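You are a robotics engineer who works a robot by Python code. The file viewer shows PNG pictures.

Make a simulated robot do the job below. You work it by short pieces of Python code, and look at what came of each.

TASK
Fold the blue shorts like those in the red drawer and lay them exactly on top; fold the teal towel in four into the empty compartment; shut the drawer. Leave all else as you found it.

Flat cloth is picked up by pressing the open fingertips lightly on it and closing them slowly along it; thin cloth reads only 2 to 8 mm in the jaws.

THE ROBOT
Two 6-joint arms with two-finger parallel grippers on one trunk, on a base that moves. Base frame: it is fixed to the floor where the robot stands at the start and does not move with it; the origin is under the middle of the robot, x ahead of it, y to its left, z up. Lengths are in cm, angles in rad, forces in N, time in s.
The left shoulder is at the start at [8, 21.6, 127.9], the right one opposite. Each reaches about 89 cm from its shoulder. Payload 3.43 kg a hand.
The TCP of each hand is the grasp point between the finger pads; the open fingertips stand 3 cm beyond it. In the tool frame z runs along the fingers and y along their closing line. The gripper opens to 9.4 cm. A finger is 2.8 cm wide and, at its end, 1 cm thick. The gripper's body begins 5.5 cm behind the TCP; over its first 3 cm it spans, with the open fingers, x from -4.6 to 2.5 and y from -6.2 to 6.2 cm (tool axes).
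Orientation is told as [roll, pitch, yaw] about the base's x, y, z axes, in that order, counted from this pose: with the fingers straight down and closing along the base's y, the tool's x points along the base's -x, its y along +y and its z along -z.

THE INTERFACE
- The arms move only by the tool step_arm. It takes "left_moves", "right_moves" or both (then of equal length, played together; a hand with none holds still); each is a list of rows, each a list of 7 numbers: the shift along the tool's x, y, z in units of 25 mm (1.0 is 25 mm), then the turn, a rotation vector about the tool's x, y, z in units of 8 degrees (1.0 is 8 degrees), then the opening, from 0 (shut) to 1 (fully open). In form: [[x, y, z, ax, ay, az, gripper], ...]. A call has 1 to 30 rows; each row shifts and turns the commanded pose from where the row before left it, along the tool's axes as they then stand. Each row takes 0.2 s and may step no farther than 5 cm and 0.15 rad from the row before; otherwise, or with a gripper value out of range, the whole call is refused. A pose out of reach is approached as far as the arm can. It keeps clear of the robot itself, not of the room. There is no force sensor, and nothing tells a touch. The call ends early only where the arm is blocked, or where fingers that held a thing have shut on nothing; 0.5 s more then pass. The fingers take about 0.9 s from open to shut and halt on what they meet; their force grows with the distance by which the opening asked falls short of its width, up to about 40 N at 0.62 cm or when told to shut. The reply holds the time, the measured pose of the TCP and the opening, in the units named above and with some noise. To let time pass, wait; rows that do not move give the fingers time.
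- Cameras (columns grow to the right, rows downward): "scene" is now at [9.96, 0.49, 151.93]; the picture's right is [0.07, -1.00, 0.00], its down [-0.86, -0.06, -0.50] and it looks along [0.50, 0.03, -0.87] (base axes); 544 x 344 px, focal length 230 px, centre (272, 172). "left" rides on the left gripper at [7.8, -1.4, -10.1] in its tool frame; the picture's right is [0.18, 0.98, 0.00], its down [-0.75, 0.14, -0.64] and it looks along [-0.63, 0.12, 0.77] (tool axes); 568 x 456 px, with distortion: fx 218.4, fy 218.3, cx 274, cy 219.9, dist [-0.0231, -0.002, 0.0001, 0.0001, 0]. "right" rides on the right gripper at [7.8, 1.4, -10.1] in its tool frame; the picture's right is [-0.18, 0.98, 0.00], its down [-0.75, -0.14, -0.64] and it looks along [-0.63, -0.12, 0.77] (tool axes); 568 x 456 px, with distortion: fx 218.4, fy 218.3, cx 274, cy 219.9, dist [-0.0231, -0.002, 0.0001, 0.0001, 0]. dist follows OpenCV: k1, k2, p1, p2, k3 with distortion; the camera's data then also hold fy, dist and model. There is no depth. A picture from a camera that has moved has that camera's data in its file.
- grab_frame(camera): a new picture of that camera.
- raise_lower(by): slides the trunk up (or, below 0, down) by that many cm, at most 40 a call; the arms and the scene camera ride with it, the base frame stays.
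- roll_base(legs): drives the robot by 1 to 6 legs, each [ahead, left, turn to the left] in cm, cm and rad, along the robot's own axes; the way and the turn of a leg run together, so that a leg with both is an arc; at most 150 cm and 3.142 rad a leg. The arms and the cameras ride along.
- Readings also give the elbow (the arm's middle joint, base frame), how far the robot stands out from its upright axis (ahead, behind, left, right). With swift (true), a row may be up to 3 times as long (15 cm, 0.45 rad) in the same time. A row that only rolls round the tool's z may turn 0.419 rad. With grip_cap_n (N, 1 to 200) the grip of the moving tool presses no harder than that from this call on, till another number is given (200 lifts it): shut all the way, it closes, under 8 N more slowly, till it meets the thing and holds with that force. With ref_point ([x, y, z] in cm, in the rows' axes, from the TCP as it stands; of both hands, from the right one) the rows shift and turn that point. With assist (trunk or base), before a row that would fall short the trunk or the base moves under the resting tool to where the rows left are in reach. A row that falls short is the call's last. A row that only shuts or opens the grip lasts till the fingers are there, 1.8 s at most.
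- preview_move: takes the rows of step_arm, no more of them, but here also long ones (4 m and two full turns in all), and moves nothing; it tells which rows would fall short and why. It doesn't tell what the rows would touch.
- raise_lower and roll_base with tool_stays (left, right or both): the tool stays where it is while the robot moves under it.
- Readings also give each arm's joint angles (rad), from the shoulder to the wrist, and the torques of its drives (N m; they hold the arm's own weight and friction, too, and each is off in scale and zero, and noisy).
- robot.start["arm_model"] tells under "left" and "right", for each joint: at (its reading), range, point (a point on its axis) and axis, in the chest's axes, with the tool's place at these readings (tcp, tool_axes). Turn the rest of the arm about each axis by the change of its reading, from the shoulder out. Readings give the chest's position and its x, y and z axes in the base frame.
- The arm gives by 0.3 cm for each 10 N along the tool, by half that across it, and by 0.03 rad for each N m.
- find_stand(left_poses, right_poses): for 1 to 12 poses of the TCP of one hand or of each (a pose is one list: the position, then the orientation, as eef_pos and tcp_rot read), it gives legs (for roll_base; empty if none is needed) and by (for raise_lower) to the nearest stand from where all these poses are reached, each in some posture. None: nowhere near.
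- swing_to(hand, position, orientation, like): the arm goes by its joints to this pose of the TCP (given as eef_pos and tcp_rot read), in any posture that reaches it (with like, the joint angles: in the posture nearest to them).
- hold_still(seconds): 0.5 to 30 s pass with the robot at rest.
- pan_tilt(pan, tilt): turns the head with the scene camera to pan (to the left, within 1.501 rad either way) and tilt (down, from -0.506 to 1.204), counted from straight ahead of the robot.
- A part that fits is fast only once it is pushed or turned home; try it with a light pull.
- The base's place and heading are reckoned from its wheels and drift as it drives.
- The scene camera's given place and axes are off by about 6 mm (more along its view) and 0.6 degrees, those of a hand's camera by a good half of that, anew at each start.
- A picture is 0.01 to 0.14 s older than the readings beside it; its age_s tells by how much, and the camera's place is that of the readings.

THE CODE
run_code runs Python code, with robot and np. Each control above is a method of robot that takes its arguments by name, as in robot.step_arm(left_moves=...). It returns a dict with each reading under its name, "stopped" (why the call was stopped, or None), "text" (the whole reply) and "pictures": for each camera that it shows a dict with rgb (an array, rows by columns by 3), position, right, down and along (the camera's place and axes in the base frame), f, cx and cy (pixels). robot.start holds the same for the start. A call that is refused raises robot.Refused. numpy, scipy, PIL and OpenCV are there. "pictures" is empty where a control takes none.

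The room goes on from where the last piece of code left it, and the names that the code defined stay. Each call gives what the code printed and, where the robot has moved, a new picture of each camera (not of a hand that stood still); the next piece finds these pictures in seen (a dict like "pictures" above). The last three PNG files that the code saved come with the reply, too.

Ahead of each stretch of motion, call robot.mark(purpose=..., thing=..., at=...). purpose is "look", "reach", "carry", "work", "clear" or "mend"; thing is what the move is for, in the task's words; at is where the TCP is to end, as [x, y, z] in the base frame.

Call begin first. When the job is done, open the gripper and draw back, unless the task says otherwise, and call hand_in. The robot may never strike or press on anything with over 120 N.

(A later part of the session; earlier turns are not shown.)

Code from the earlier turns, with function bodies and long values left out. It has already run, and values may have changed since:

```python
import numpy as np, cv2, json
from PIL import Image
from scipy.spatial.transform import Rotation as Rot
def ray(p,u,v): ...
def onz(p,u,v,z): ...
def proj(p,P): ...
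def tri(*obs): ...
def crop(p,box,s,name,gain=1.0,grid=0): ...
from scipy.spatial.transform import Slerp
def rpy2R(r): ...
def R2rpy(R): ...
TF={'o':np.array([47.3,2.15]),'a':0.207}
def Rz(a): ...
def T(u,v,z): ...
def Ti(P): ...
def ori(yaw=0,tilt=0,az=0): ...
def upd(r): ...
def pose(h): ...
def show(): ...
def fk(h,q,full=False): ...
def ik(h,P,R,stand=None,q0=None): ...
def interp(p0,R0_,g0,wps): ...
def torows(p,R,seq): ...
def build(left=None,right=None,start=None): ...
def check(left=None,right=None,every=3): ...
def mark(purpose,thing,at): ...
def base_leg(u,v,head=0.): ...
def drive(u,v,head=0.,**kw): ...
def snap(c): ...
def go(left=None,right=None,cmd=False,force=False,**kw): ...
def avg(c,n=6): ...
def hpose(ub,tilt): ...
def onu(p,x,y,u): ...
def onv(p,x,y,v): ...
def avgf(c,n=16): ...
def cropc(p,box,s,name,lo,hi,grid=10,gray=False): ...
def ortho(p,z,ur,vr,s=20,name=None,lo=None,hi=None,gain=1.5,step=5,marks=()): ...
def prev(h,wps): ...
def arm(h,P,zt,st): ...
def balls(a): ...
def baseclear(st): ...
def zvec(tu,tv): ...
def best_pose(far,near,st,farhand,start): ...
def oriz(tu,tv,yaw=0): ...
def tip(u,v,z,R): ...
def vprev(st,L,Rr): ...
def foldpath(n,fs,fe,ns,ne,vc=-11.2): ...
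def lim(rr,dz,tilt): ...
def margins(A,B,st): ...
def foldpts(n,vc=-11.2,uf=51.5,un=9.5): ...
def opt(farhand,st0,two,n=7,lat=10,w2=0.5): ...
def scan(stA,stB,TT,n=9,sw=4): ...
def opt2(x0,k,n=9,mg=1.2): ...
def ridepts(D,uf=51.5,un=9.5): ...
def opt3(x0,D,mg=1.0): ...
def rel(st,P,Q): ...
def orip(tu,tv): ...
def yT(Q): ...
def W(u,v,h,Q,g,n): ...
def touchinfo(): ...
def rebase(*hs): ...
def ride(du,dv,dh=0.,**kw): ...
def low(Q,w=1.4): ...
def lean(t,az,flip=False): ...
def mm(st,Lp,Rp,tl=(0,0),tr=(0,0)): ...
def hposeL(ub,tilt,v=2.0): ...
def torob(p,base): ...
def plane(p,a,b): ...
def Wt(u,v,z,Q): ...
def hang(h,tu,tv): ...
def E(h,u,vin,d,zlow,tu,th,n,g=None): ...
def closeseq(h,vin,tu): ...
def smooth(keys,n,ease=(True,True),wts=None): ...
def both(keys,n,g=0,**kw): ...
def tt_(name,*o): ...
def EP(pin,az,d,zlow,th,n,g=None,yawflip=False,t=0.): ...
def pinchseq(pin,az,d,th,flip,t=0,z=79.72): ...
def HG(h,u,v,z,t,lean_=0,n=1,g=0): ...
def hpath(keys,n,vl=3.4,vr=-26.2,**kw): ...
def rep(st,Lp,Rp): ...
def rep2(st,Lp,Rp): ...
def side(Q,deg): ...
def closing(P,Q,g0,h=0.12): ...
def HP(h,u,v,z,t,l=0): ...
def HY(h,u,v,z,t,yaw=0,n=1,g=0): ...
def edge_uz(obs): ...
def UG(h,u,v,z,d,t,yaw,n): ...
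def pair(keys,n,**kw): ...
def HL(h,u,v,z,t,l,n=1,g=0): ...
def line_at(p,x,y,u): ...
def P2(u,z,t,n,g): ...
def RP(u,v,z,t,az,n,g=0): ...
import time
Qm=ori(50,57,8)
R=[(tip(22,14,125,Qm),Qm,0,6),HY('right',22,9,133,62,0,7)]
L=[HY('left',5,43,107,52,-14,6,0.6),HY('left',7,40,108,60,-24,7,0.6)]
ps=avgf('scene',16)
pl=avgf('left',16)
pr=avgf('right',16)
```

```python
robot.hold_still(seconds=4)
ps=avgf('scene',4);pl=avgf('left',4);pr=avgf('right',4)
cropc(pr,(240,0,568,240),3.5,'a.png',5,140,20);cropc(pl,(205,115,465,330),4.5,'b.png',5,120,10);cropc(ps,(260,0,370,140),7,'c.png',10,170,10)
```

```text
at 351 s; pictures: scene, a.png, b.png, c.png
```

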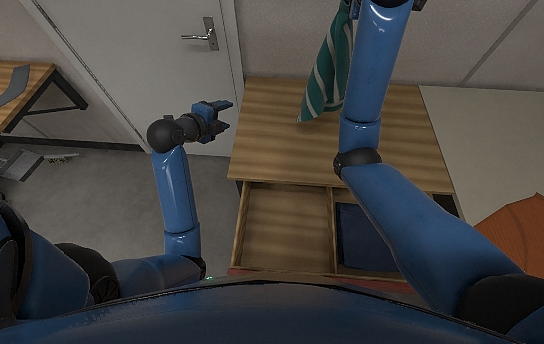

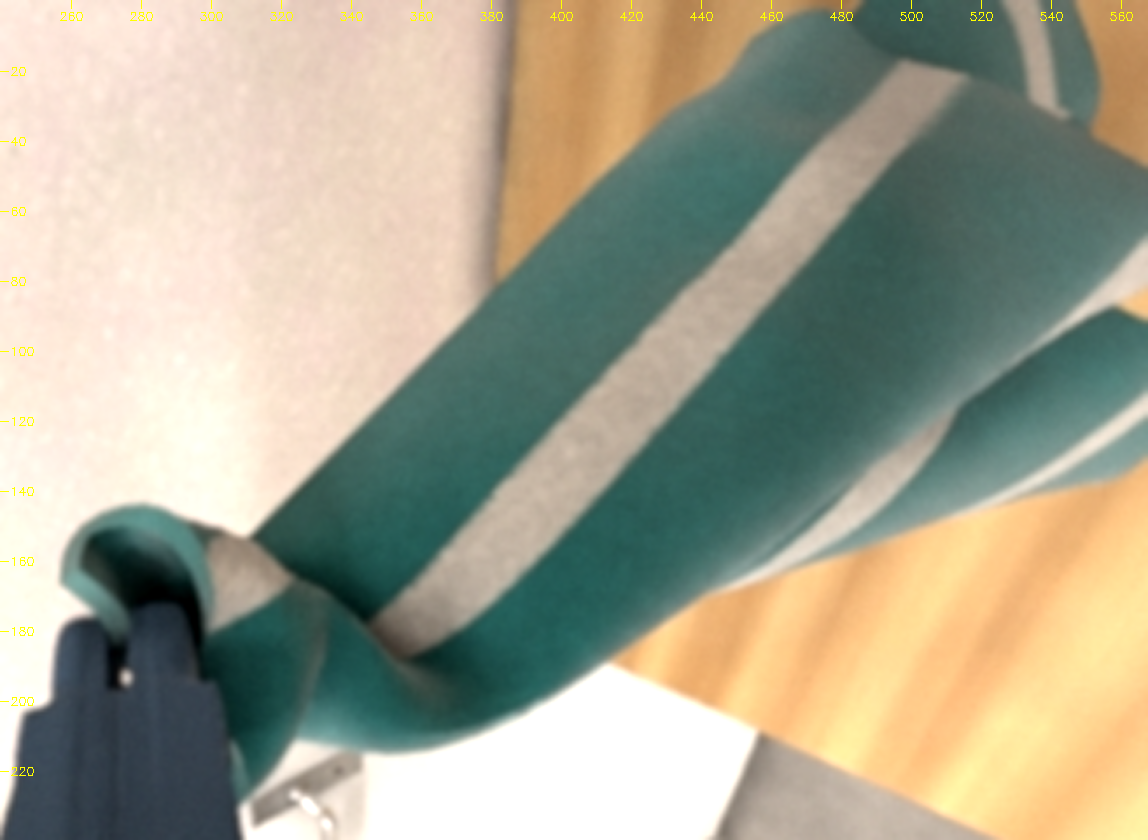

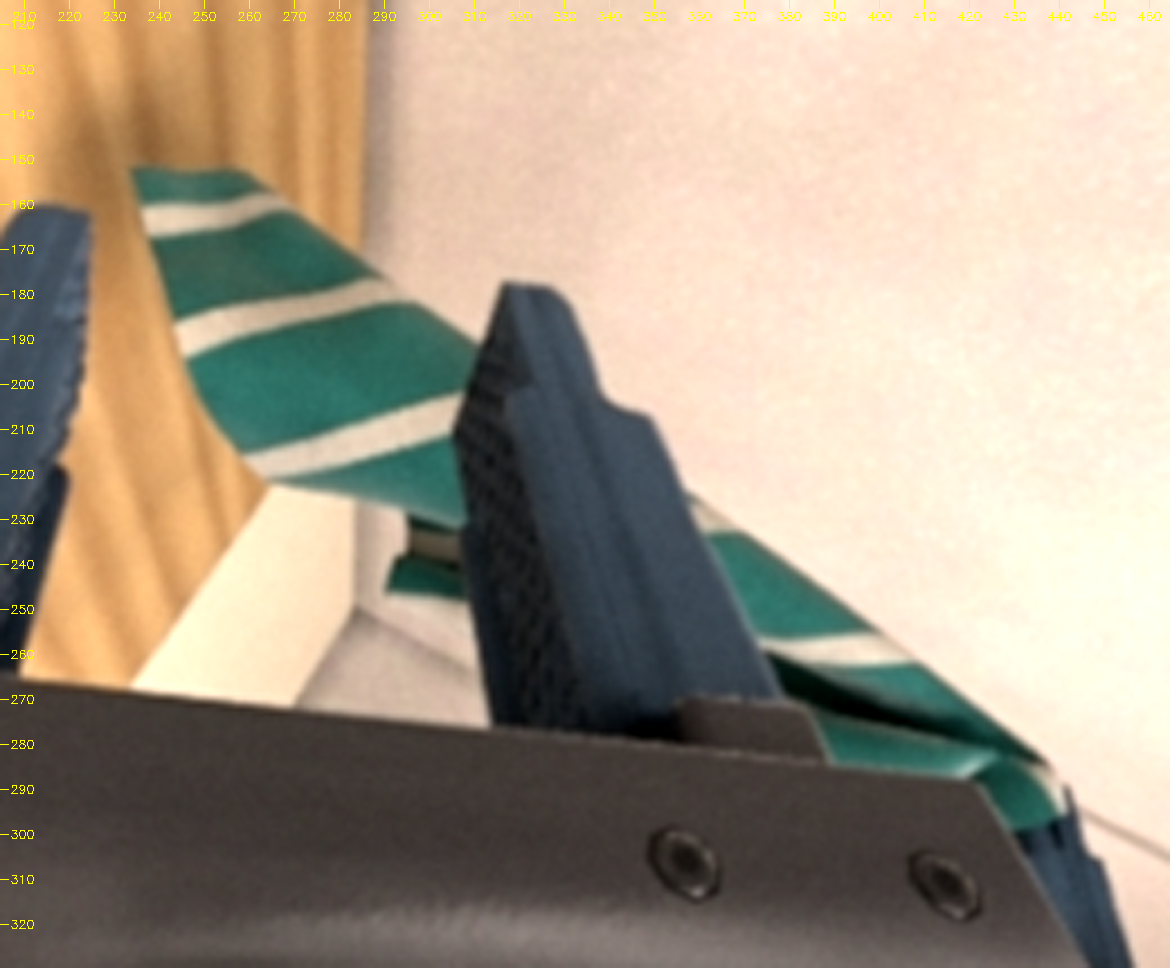

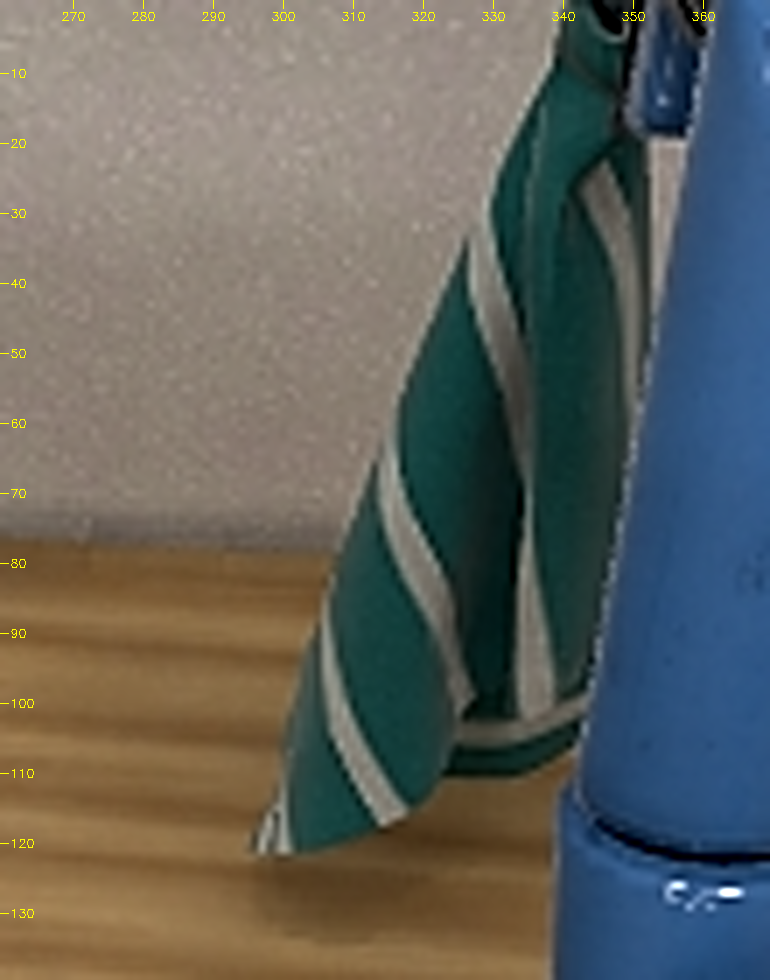

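```python
mark('carry','teal towel',T(14,17,135))
def HR(u,v,z,t,az,roll,n=1):
    Q=ori(90+az,t,az);Q=Rot.from_rotvec(Q[:,2]*np.radians(roll)).as_matrix()@Q
    return (tip(u,v,z,Q),Q,0,n)
R=[HR(u,v,z,t,az,ro) for u,v,z,t,az,ro in smooth([(22,9,133,62,0,0),(19,15,133,60,42,-15),(14,20,133,58,84,-35)],20)]
check(None,R,4)
```

```text
right rows 20 max step 0.65 max turn 0.111
   3 [ 18.69  10.36 134.44] err 0.00 q [-0.12  0.89  1.92  0.09 -1.75 -1.67] elb [-12.34   4.63 115.31] wr [  1.15   6.34 144.24]
   7 [ 17.58  12.4  134.48] err 0.00 q [-0.04  0.92  1.88  0.47 -1.78 -1.95] elb [-11.67   2.05 116.01] wr [  2.65   2.65 144.59]
   11 [ 16.37  14.33 134.52] err 0.00 q [ 0.02  0.97  1.75  0.8  -1.82 -2.26] elb [-10.76   0.42 117.53] wr [  5.72   0.24 144.93]
   15 [ 14.85  16.26 134.56] err 0.00 q [ 0.03  1.03  1.58  1.05 -1.91 -2.61] elb [ -9.68   0.04 119.67] wr [  9.5   -0.39 145.25]
   19 [ 13.73  17.47 134.59] err 0.00 q [ 0.02  1.08  1.47  1.16 -1.98 -2.84] elb [ -8.98   0.4  121.25] wr [ 11.91   0.18 145.44]
every row is in reach
at 351 s; pictures: scene
```

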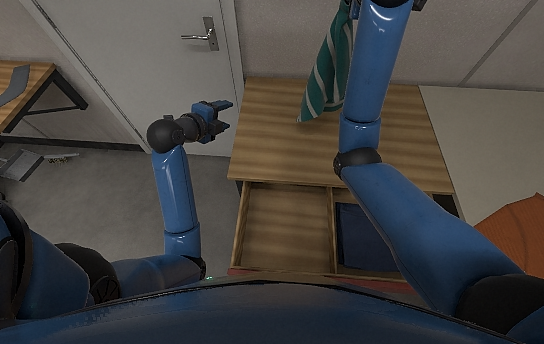

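```python
go(right=R,cmd=True)
robot.hold_still(seconds=3)
ps=avgf('scene',2);pl=avgf('left',2);pr=avgf('right',2)
cropc(pl,(205,80,505,330),4,'b.png',5,120,10);cropc(ps,(230,0,350,150),7,'c.png',10,170,10)
```

```text
t 355.0 stopped None base [-7.84, 12.25, 0.208] baseT [-50.78  22.29 135.11] out [73.0, 40.0, 38.0, 35.0]
  left T [  4.68  41.16 109.57] z [ 0.79 -0.35 -0.5 ] y [ 0.46 -0.2   0.87] w 5.6 elb [-35.83  44.92  99.4 ] q [0.136, 0.096, 0.0, 2.286, 0.483, -1.429, -1.948] tq [0.26, 9.56, -0.09, 6.65, 0.36, 1.12, 0.02]
  right T [ 13.65  17.41 134.67] z [ 0.1   0.84 -0.53] y [ 0.53 -0.49 -0.69] w 0.25 elb [ -9.11   0.38 121.1 ] q [0.019, 1.073, 0.0, 1.48, 1.164, -1.97, -2.831] tq [-0.16, 23.4, -0.01, 5.06, 0.7, 0.94, -0.02]
at 358 s; pictures: scene, right, b.png, c.png
```

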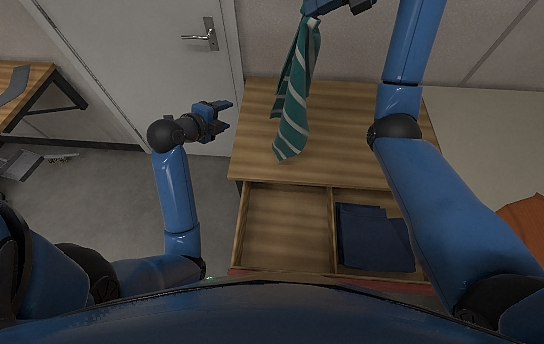

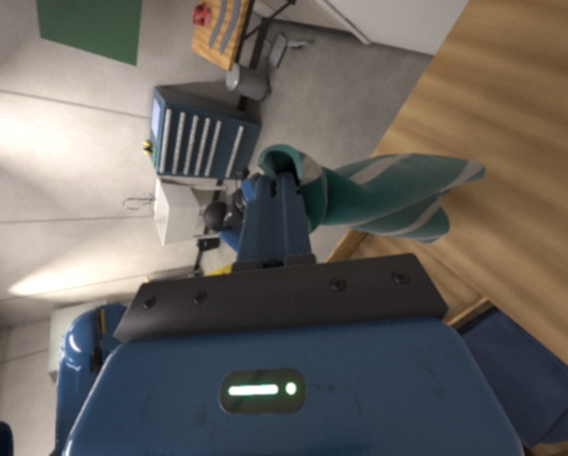

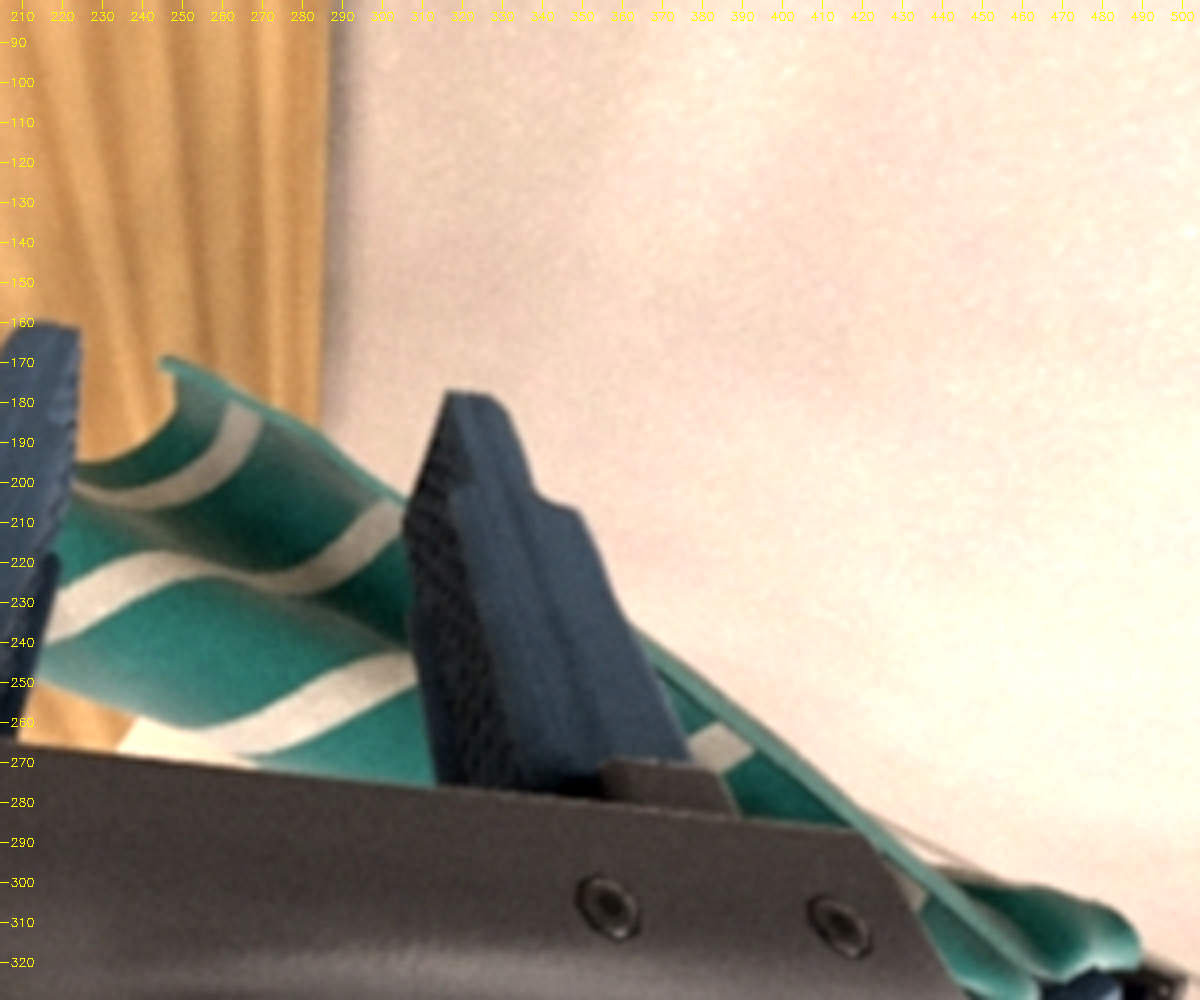

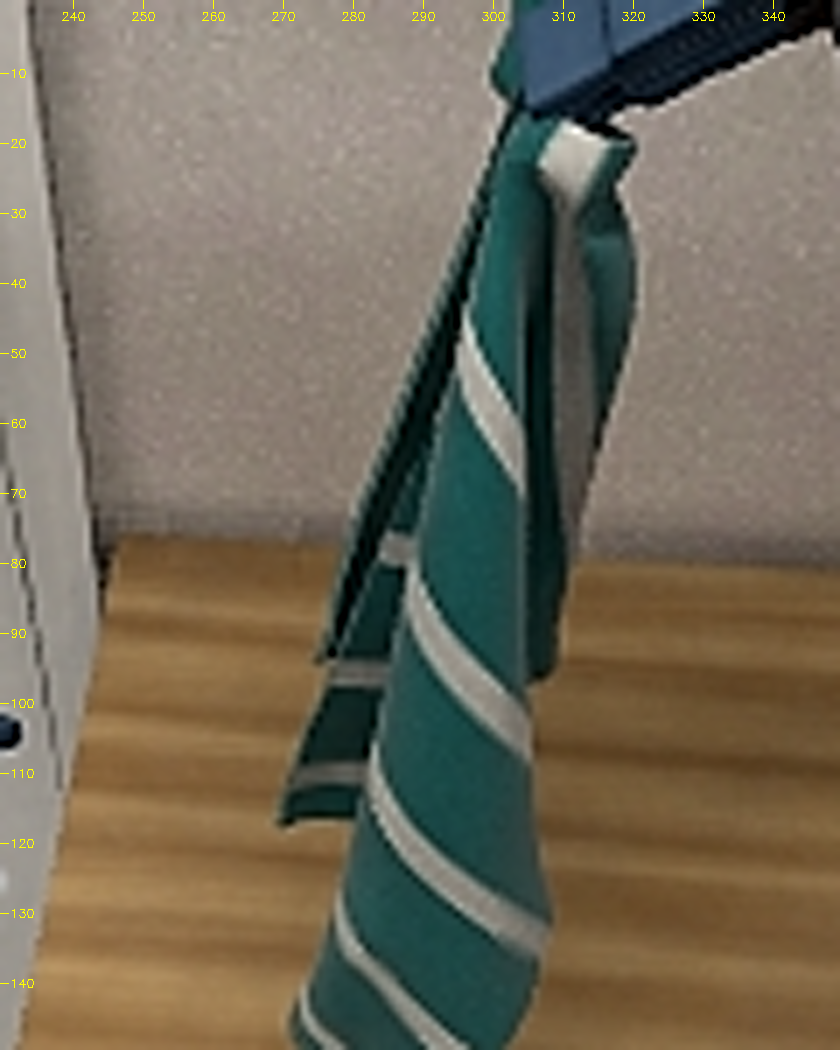

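```python
fr=[]
for i in range(6):
    fr.append((snap('scene'),snap('left'),snap('right')));time.sleep(0.15)
ims=[]
for s,l,r_ in fr:
    cropc(s,(255,60,320,170),3,'t.png',10,170,10);ims.append(np.array(Image.open('t.png')))
Image.fromarray(np.hstack(ims)).save('a.png')
ps,pl,pr=fr[-1]
cropc(pr,(300,130,510,260),5,'b.png',5,140,10)
cropc(pl,(225,150,425,300),5,'c.png',5,120,10)
tt_('A',(pl,245,170),(ps,269,117.5))
for u in (16,20,24): P=T(*onu(ps,274.5,94,u));print(Ti(P).round(1),proj(pl,P).round(0),proj(pr,P).round(0))
```

```text
A [15.58 28.21 98.05] [0.55, 0.55]
[ 16.   26.4 109. ] [[316. 206.]] [[378. 157.]]
[ 20.   26.6 105.5] [[307. 176.]] [[403. 135.]]
[ 24.   26.9 101.9] [[299. 150.]] [[426. 114.]]
at 358 s; pictures: a.png, b.png, c.png
```

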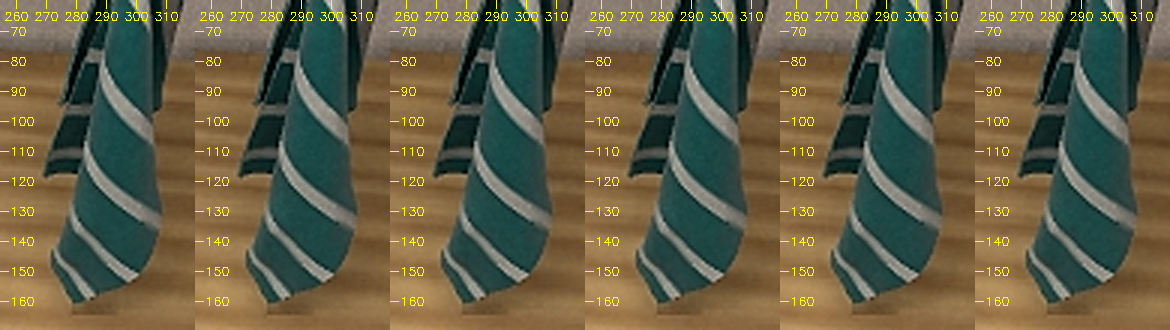

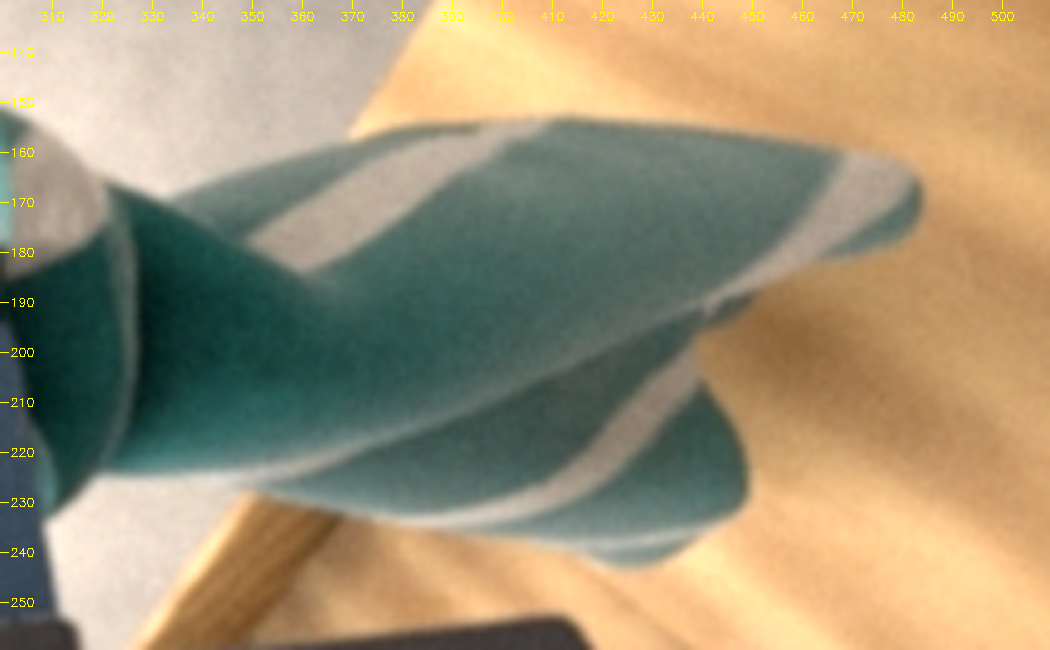

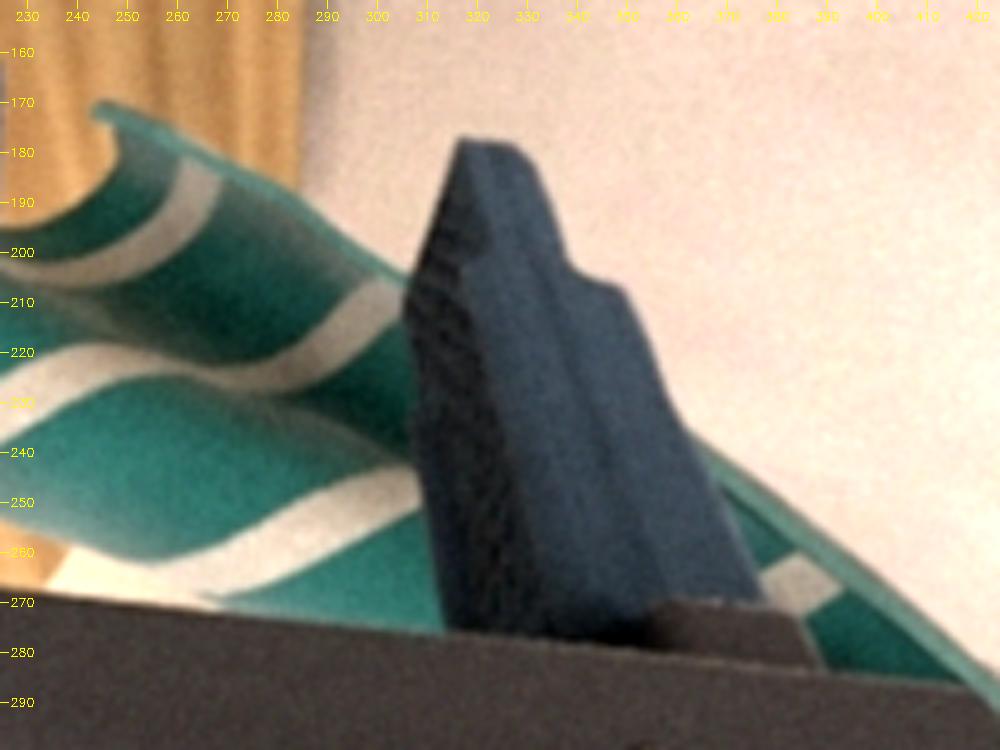

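```python
ps=avgf('scene',12);pl=avgf('left',12)
cropc(ps,(260,85,295,125),22,'a.png',10,130,5);cropc(pl,(215,160,315,230),11,'b.png',5,120,5)
tt_('A',(pl,244.5,170.5),(ps,268.8,117.5))
tt_('s1',(pl,266,182),(ps,271.3,111))
tt_('s2',(pl,301,204),(ps,276,95.7))
for x,y in[(248,177),(247,184),(242,190),(235,194),(226,195.5)]:
    o,d=ray(pl,x,y);best=[]
    for t in np.arange(18,45,0.1):
        P=o+d/np.linalg.norm(d)*t;q=proj(ps,P)[0];best.append((abs(q[1]-(117.3-(q[0]-269)*0.08)),q.round(1),Ti(P).round(1)))
    print((x,y),min(best,key=lambda b:b[0])[1:])
```

```text
A [15.46 28.27 98.12] [0.59, 0.59]
s1 [ 15.69  27.36 101.36] [0.4, 0.4]
s2 [ 16.13  25.79 107.32] [0.7, 0.7]
(248, 177) (array([233.6, 120.2]), array([  7.8,  38.5, 105.1]))
(247, 184) (array([234.4, 121. ]), array([  7.3,  38.2, 105.2]))
(242, 190) (array([235. , 122.7]), array([  6.8,  38. , 105.1]))
(235, 194) (array([235.1, 124.8]), array([  6.2,  37.8, 104.8]))
(226, 195.5) (array([234.9, 127.2]), array([  5.7,  37.9, 104.3]))
at 358 s; pictures: a.png, b.png
```

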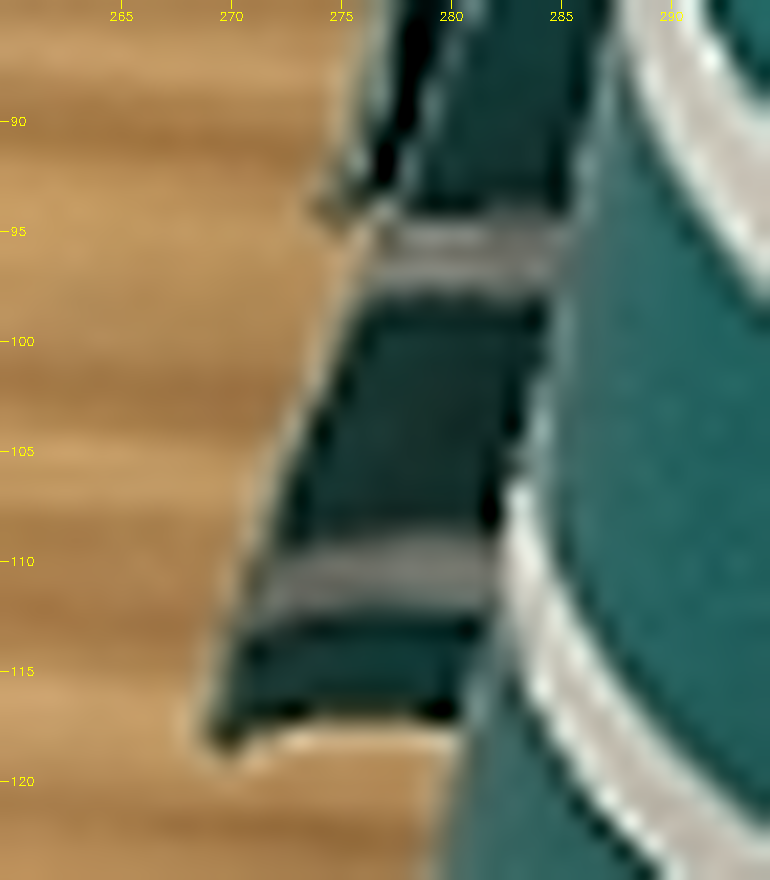

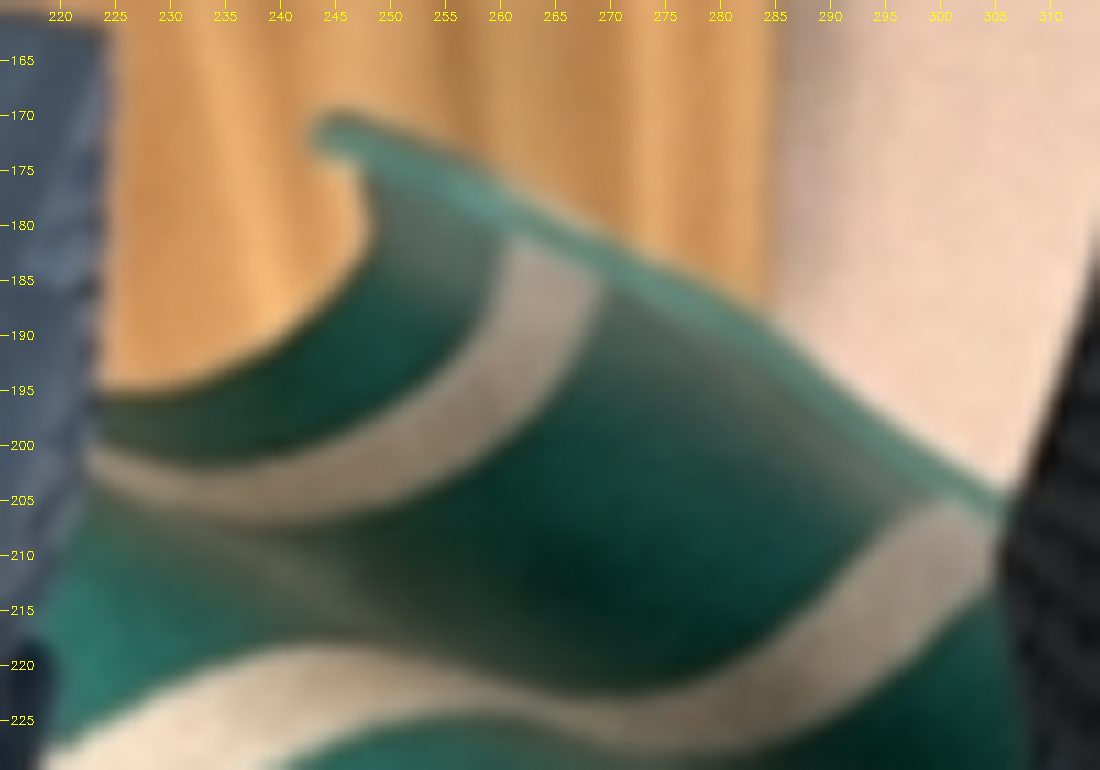

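```python
def frame(z,x):
    z=np.array(z,float);z/=np.linalg.norm(z);x=np.array(x,float);x-=(x@z)*z;x/=np.linalg.norm(x)
    return Rz(TF['a'])@np.stack([x,np.cross(z,x),z],1)
e=np.array([0.07,-0.26,0.96]);s=np.array([0.36,-0.89,-0.29]);s/=np.linalg.norm(s)
QA=frame(s,-e);A=np.array([15.5,28.25,98.1]);tA=A+1.9*e+2.6*s
mark('reach','teal towel',tip(*tA,QA))
L=[(tip(*(tA-7.5*s),QA),QA,0.5,12)]
check(L+[(tip(*tA,QA),QA,0.5,4)],None,4)
go(left=L,cmd=True)
pl=avgf('left',6);ps=avgf('scene',6)
b=pl['rgb'].copy()
for P,c in((A,(255,0,0)),(A+3.3*e,(255,0,0)),(tA,(255,255,0))):
    q=proj(pl,T(*P))[0];cv2.circle(b,(int(round(q[0])),int(round(q[1]))),2,c,1)
crop(b,(180,80,380,280),5,'a.png',1.6,10)
```

```text
left rows 16 max step 1.88 max turn 0.116
   3 [  7.39  39.03 107.12] err 0.00 q [ 0.16  0.21  2.06  0.71 -1.52 -1.66] elb [-31.77  45.83 100.51] wr [ -5.57  50.34 118.27]
   7 [ 10.09  36.9  104.66] err 0.00 q [ 0.18  0.31  1.78  0.96 -1.52 -1.43] elb [-28.6   46.64 101.75] wr [  0.31  52.14 114.25]
   11 [ 12.8   34.77 102.21] err 0.00 q [ 0.18  0.4   1.44  1.23 -1.46 -1.29] elb [-25.61  47.15 103.24] wr [  5.44  52.96 108.14]
   15 [ 15.49  28.11 100.04] err 0.00 q [ 0.04  0.45  1.29  1.21 -1.31 -1.33] elb [-23.75  44.8  104.17] wr [  8.13  46.3  105.97]
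every row is in reach
t 361.7 stopped None base [-7.84, 12.25, 0.208] baseT [-50.76  22.29 135.11] out [73.0, 40.0, 38.0, 35.0]
  left T [ 12.88  34.86 102.27] z [ 0.36 -0.89 -0.29] y [0.93 0.37 0.03] w 4.7 elb [-25.55  47.16 103.3 ] q [0.18, 0.407, 0.0, 1.438, 1.232, -1.468, -1.285] tq [0.35, 15.84, -0.11, 7.21, 0.96, 0.56, -0.02]
  right T [ 13.72  17.42 134.6 ] z [ 0.1   0.84 -0.53] y [ 0.53 -0.49 -0.69] w 0.25 elb [ -9.11   0.38 121.1 ] q [0.019, 1.073, 0.0, 1.478, 1.164, -1.97, -2.831] tq [0.09, 23.92, 0.23, 5.03, 0.74, 0.97, -0.11]
at 362 s; pictures: scene, left, a.png
```

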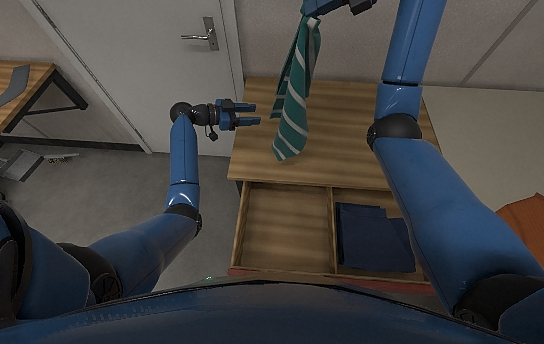

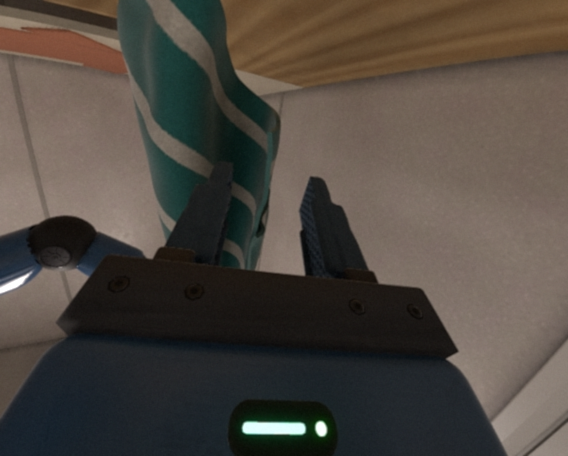

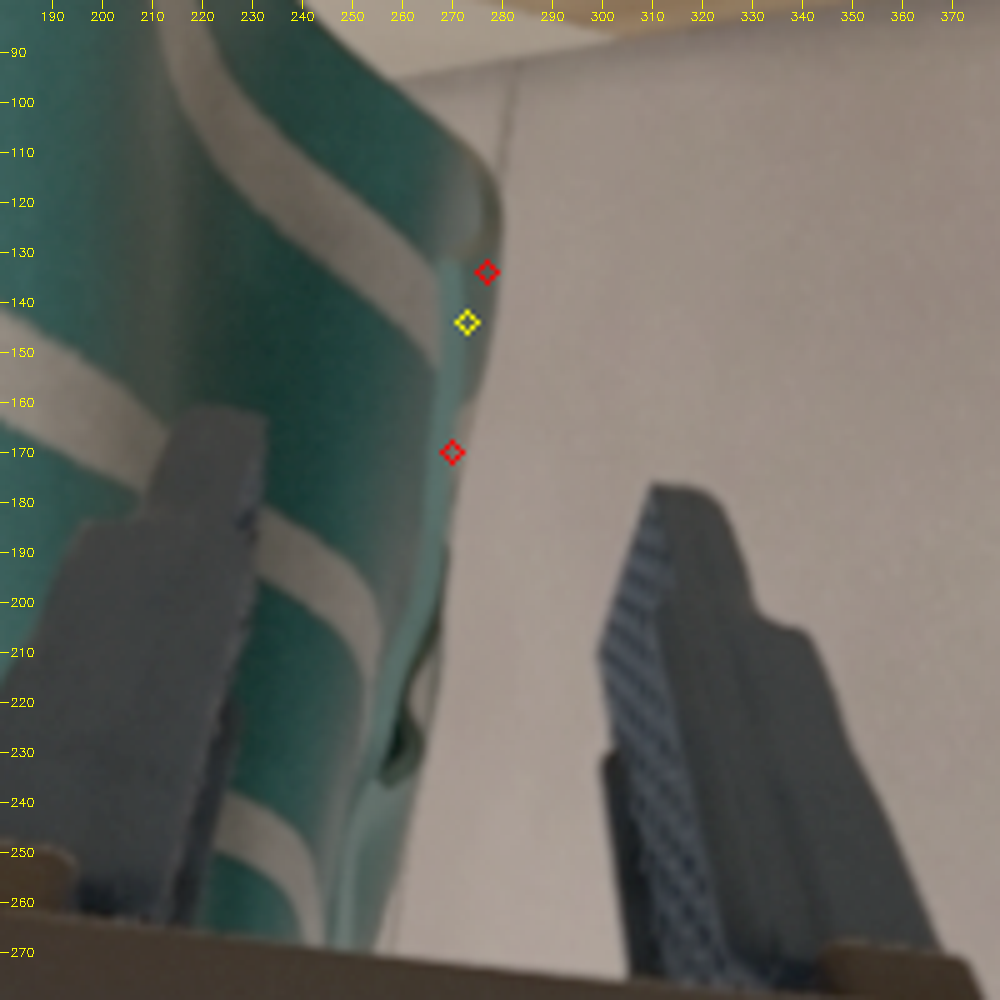

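```python
X,err=tri((pl,269.5,131),(fr[-1][1],244.5,170.5),(ps,269.3,117.8));print(Ti(X),err)
A=Ti(X);tA=A+1.9*e+2.7*s
go(left=[(tip(*(tA-2*s),QA),QA,0.48,3),(tip(*tA,QA),QA,0.42,2),(tip(*(tA+0.05*s),QA),QA,0.15,2),(tip(*(tA+0.1*s),QA),QA,0,3)],cmd=True)
```

```text
[15.23 28.09 98.08] [0.36, 0.45, 0.69]
t 365.3 stopped None base [-7.84, 12.25, 0.208] baseT [-50.77  22.28 135.11] out [73.0, 40.0, 38.0, 35.0]
  left T [ 15.36  27.88 100.02] z [ 0.36 -0.89 -0.29] y [0.93 0.36 0.03] w 0.7 elb [-23.81  44.75 104.1 ] q [0.037, 0.45, 0.0, 1.297, 1.21, -1.306, -1.326] tq [0.63, 16.29, -0.41, 7.01, 1.02, 0.43, 0.01]
  right T [ 13.72  17.41 134.59] z [ 0.1   0.84 -0.53] y [ 0.53 -0.49 -0.69] w 0.25 elb [ -9.11   0.38 121.1 ] q [0.019, 1.073, 0.0, 1.478, 1.164, -1.97, -2.833] tq [-0.24, 23.82, 0.11, 4.94, 0.75, 0.95, -0.08]
at 365 s; pictures: scene, left
```

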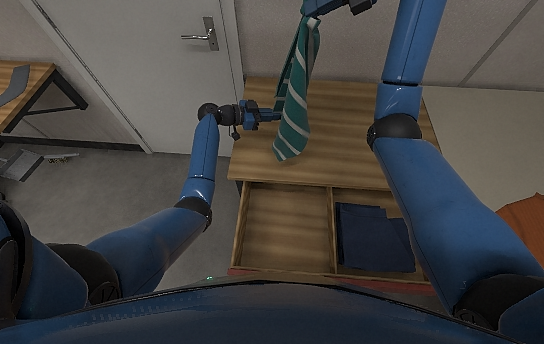

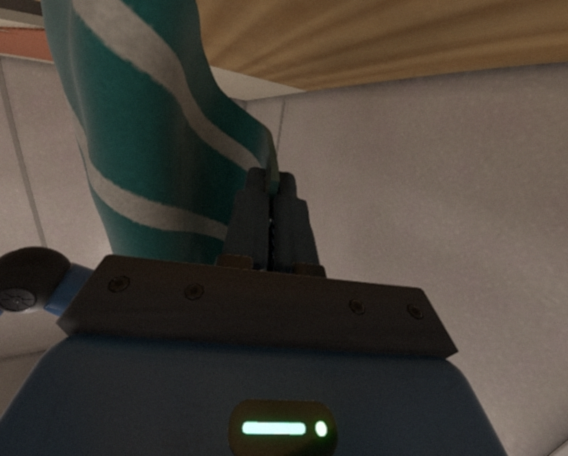

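```python
mark('work','teal towel',T(19,22,116))
rebase('right')
n=26
KL=smooth([(16.2,25.2,99.2,0),(17.5,33,105.5,.35),(19,38,111,.7),(20,39.3,114,1)],n,wts=[1,1,1])
KR=smooth([(14,20,133,58,84,-35),(16,14,133,57,62,5),(18.5,7.5,125,53,42,55),(20,5.3,114,48,25,110)],n,wts=[1,1,1])
Qend=HG('left',20,39.3,114,45,8)[1];sl=Slerp([0,1],Rot.from_matrix([QA,Qend]))
L=[];R=[]
for (u,v,z,f),k in zip(KL,KR):
    Q=sl(min(1,max(0,f))).as_matrix();L.append((tip(u,v,z,Q),Q,0,1));R.append(HR(*k))
print([round(float(np.linalg.norm(a[:3]-b[:3])),1) for a,b in zip(KL,KR)])
check(L,R,5)
```

```text
[34.1, 33.9, 33.6, 33.3, 33.1, 33.0, 33.0, 33.2, 33.4, 33.6, 33.6, 33.6, 33.6, 33.6, 33.6, 33.6, 33.6, 33.5, 33.5, 33.6, 33.7, 33.8, 33.9, 34.0, 34.0, 34.0]
left rows 26 max step 1.43 max turn 0.058
   4 [ 15.53  31.57 103.44] err 0.00 q [ 0.08  0.45  1.48  1.02 -1.4  -1.24] elb [-23.77  45.52 104.18] wr [  7.1   48.14 112.07]
   9 [ 16.17  35.63 107.87] err 0.00 q [ 0.1   0.5   1.65  0.78 -1.53 -1.22] elb [-22.31  46.06 105.17] wr [  6.05  49.03 119.62]
   14 [ 16.94  38.64 111.94] err 0.00 q [ 0.08  0.57  1.76  0.53 -1.64 -1.26] elb [-20.41  45.84 106.55] wr [  5.06  48.05 125.75]
   19 [ 17.51  39.56 114.62] err 0.00 q [ 0.02  0.6   1.83  0.28 -1.69 -1.34] elb [-19.29  44.42 107.41] wr [  4.11  44.95 129.17]
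   24 [ 17.86  39.62 116.05] err 0.00 q [-0.05  0.62  1.86  0.08 -1.69 -1.43] elb [-19.    42.82 107.67] wr [  3.42  41.81 130.43]
   25 [ 17.88  39.6  116.1 ] err 0.00 q [-0.06  0.62  1.86  0.06 -1.69 -1.43] elb [-19.01  42.71 107.67] wr [  3.39  41.61 130.46]
right rows 26 max step 1.58 max turn 0.155
   4 [ 14.14  14.89 134.6 ] err 0.00 q [ 0.05  1.03  1.59  1.08 -1.95 -2.43] elb [ -9.65  -0.84 119.78] wr [  9.27  -1.76 145.54]
   9 [ 14.99  11.11 134.48] err 0.00 q [ 0.1   1.    1.71  0.94 -1.92 -1.82] elb [-10.38  -2.18 118.49] wr [  6.34  -3.7  145.71]
   14 [ 16.3    6.86 129.19] err 0.00 q [ 0.13  0.87  1.8   0.75 -1.88 -1.23] elb [-12.77  -2.98 114.63] wr [  4.87  -5.19 141.21]
   19 [ 17.3    4.9  122.74] err 0.00 q [ 0.11  0.74  1.84  0.55 -1.79 -0.59] elb [-15.76  -2.07 110.71] wr [  4.18  -4.16 135.62]
   24 [ 17.95   4.34 116.41] err 0.00 q [ 0.07  0.62  1.84  0.37 -1.68  0.  ] elb [-18.67  -0.77 107.74] wr [  4.16  -2.23 130.08]
   25 [ 17.98   4.36 116.01] err 0.00 q [ 0.07  0.61  1.84  0.36 -1.67  0.04] elb [-18.85  -0.68 107.58] wr [  4.17  -2.08 129.72]
every row is in reach
at 366 s; pictures: scene
```

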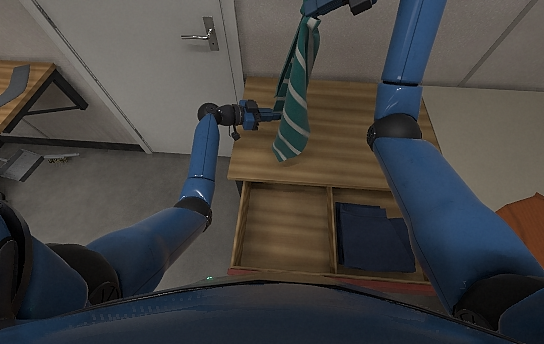

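```python
n=29
KL=smooth([(16.2,25.2,99.2,0),(17.5,33,105.5,.35),(19,38,111,.7),(20,39.3,114,1)],n,wts=[1,1,1])
KR=smooth([(14,20,133,58,84,-35),(16,14,133,57,62,7),(18.5,7.5,125,53,42,57),(20,5.3,114,48,25,110)],n,wts=[1,1,1])
L=[];R=[]
for (u,v,z,f),k in zip(KL,KR):
    Q=sl(min(1,max(0,f))).as_matrix();L.append((tip(u,v,z,Q),Q,0,1));R.append(HR(*k))
go(L,R,cmd=True)
ps=avgf('scene',4);cropc(ps,(210,30,390,170),6,'a.png',10,170,10)
```

```text
t 371.9 stopped None base [-7.84, 12.25, 0.208] baseT [-50.78  22.29 135.11] out [72.0, 40.0, 38.0, 35.0]
  left T [ 17.97  39.76 116.13] z [ 0.71 -0.1  -0.7 ] y [0.71 0.1  0.7 ] w 0.7 elb [-19.    42.82 107.7 ] q [-0.051, 0.616, 0.0, 1.864, 0.07, -1.684, -1.431] tq [1.39, 16.78, -0.24, 6.37, -0.33, 1.12, -0.01]
  right T [ 17.93   4.42 115.99] z [ 0.67  0.32 -0.67] y [-0.19  0.95  0.25] w 0.25 elb [-18.83  -0.64 107.6 ] q [0.066, 0.614, 0.0, 1.84, 0.367, -1.677, 0.037] tq [1.04, 19.86, -0.07, 5.76, -0.26, 0.84, 0.05]
at 372 s; pictures: scene, right, left, a.png
```

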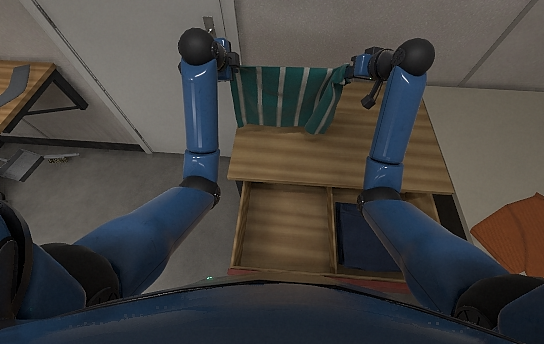

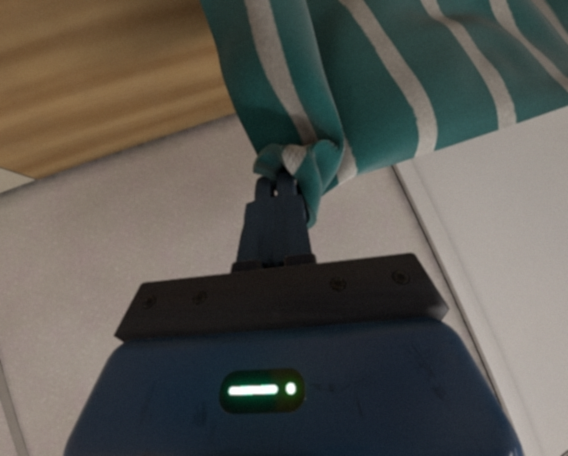

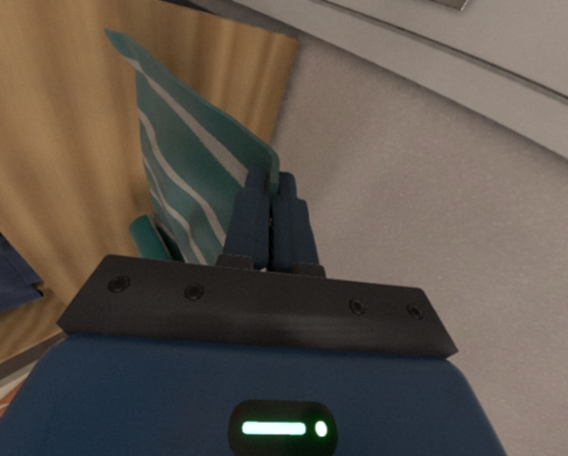

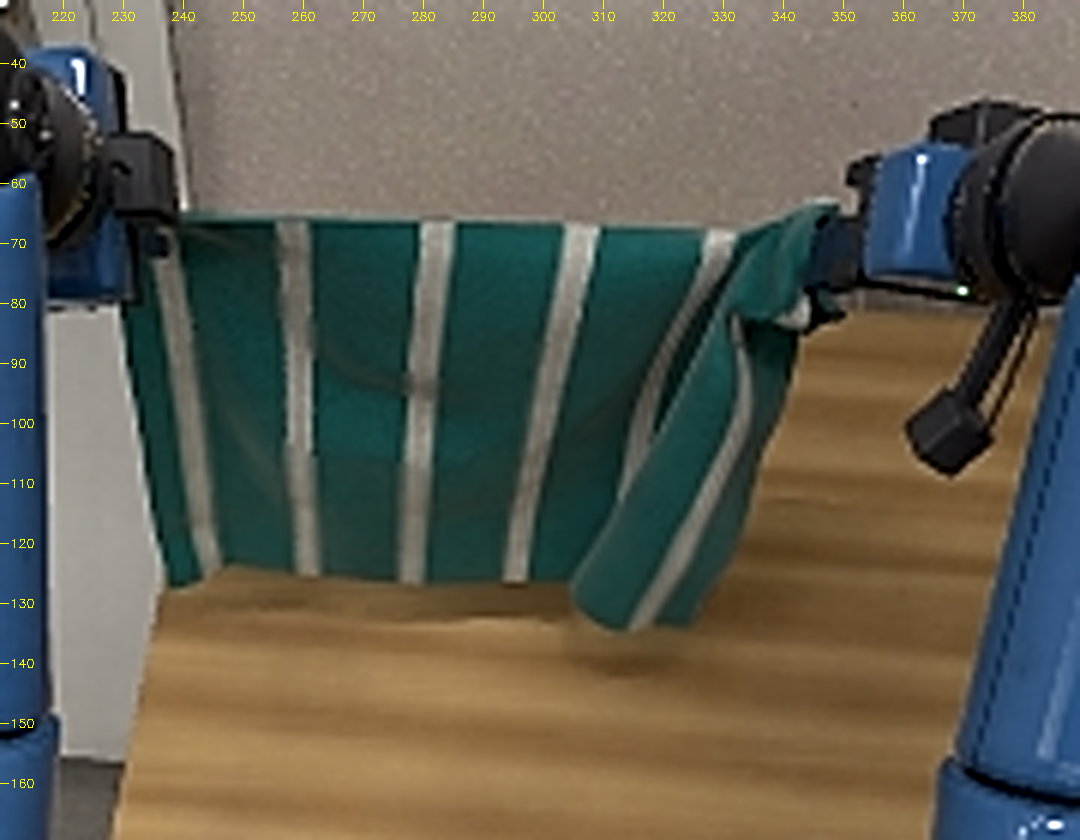

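```python
mark('mend','teal towel',T(18,-2,116))
R=[HR(20,5.2,114,48,25,110,3),HR(20,2.2,114,48,25,110,6)]
go(right=R,cmd=True,grip_cap_n=3)
pr=avgf('right',4);cropc(pr,(220,90,400,250),5,'a.png',5,140,10)
```

```text
t 374.3 stopped None base [-7.84, 12.25, 0.208] baseT [-50.77  22.26 135.11] out [72.0, 40.0, 38.0, 35.0]
  left T [ 17.96  39.76 116.13] z [ 0.71 -0.1  -0.7 ] y [0.71 0.1  0.7 ] w 0.7 elb [-19.    42.82 107.7 ] q [-0.051, 0.616, 0.0, 1.864, 0.072, -1.684, -1.431] tq [0.3, 17.25, -0.26, 6.02, -0.04, 1.07, -0.02]
  right T [ 17.92   1.24 116.05] z [ 0.67  0.31 -0.67] y [-0.19  0.95  0.26] w 0.34 elb [-18.77  -2.29 107.8 ] q [0.133, 0.62, 0.0, 1.829, 0.408, -1.689, 0.002] tq [-0.29, 20.03, 0.38, 6.26, 0.3, 0.8, 0.03]
at 375 s; pictures: scene, right, a.png
```

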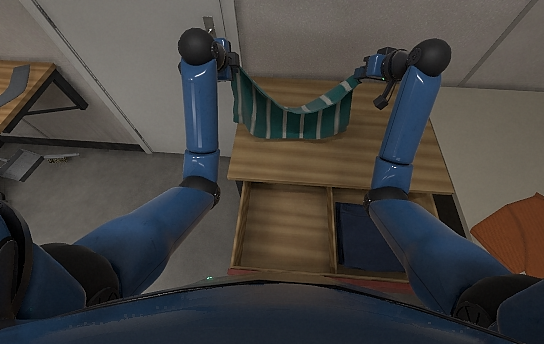

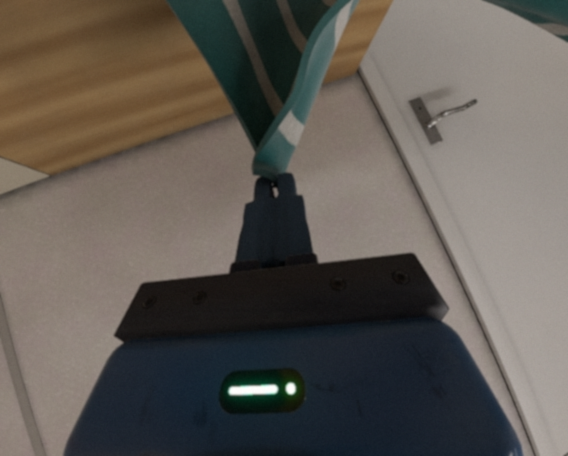

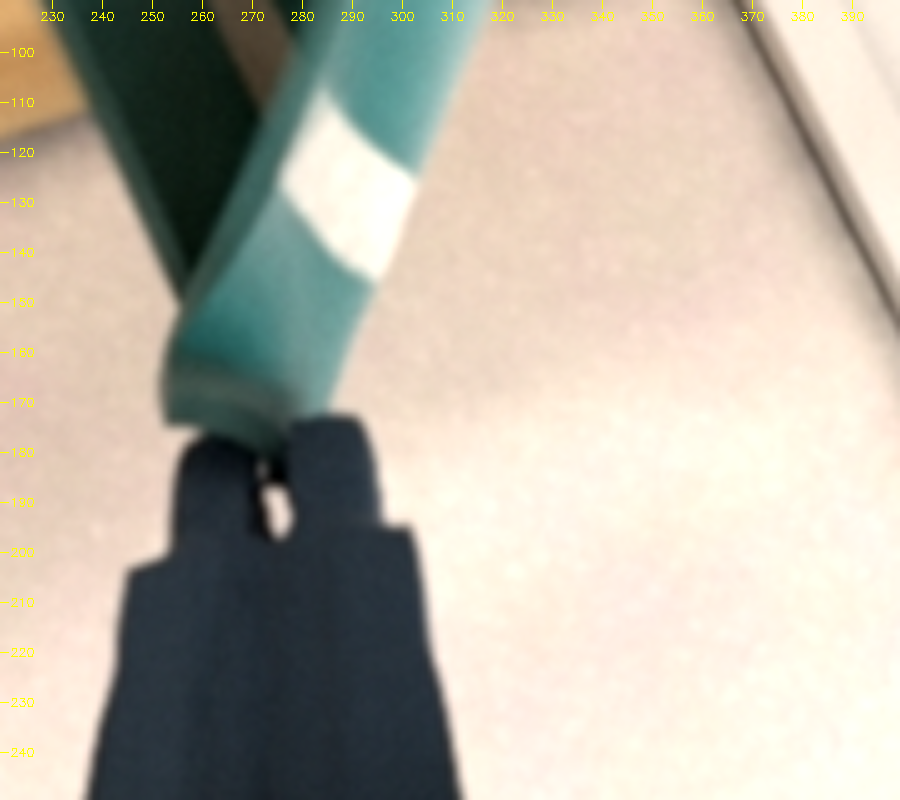

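```python
mark('work','teal towel',T(18,19,116))
R=[HR(20,2.0,114,48,25,112,2),HR(20,-3.5,114,48,22,150,7)]
L=[HG('left',20,39.3,114,45,8,2),HG('left',20,40,114,45,8,7)]
go(L,R,cmd=True,grip_cap_n=200)
ps=avgf('scene',4);cropc(ps,(210,30,410,170),6,'a.png',10,170,10)
pr=avgf('right',4);cropc(pr,(200,60,420,250),4,'b.png',5,140,10)
```

```text
t 376.8 stopped None base [-7.84, 12.25, 0.208] baseT [-50.77  22.27 135.11] out [72.0, 40.0, 38.0, 38.0]
  left T [ 18.    40.43 116.11] z [ 0.71 -0.1  -0.7 ] y [0.71 0.1  0.7 ] w 0.7 elb [-19.01  43.23 107.7 ] q [-0.035, 0.616, 0.0, 1.864, 0.082, -1.684, -1.44] tq [-0.06, 16.79, -0.12, 6.06, -0.06, 1.07, 0.0]
  right T [ 17.91  -4.31 116.03] z [ 0.68  0.28 -0.67] y [0.35 0.68 0.64] w 0.25 elb [-18.87  -4.72 108.1 ] q [0.234, 0.632, 0.0, 1.805, 0.445, -1.695, 0.663] tq [0.08, 20.12, 0.03, 5.81, 0.37, 0.81, 0.03]
at 378 s; pictures: scene, right, left, a.png, b.png
```

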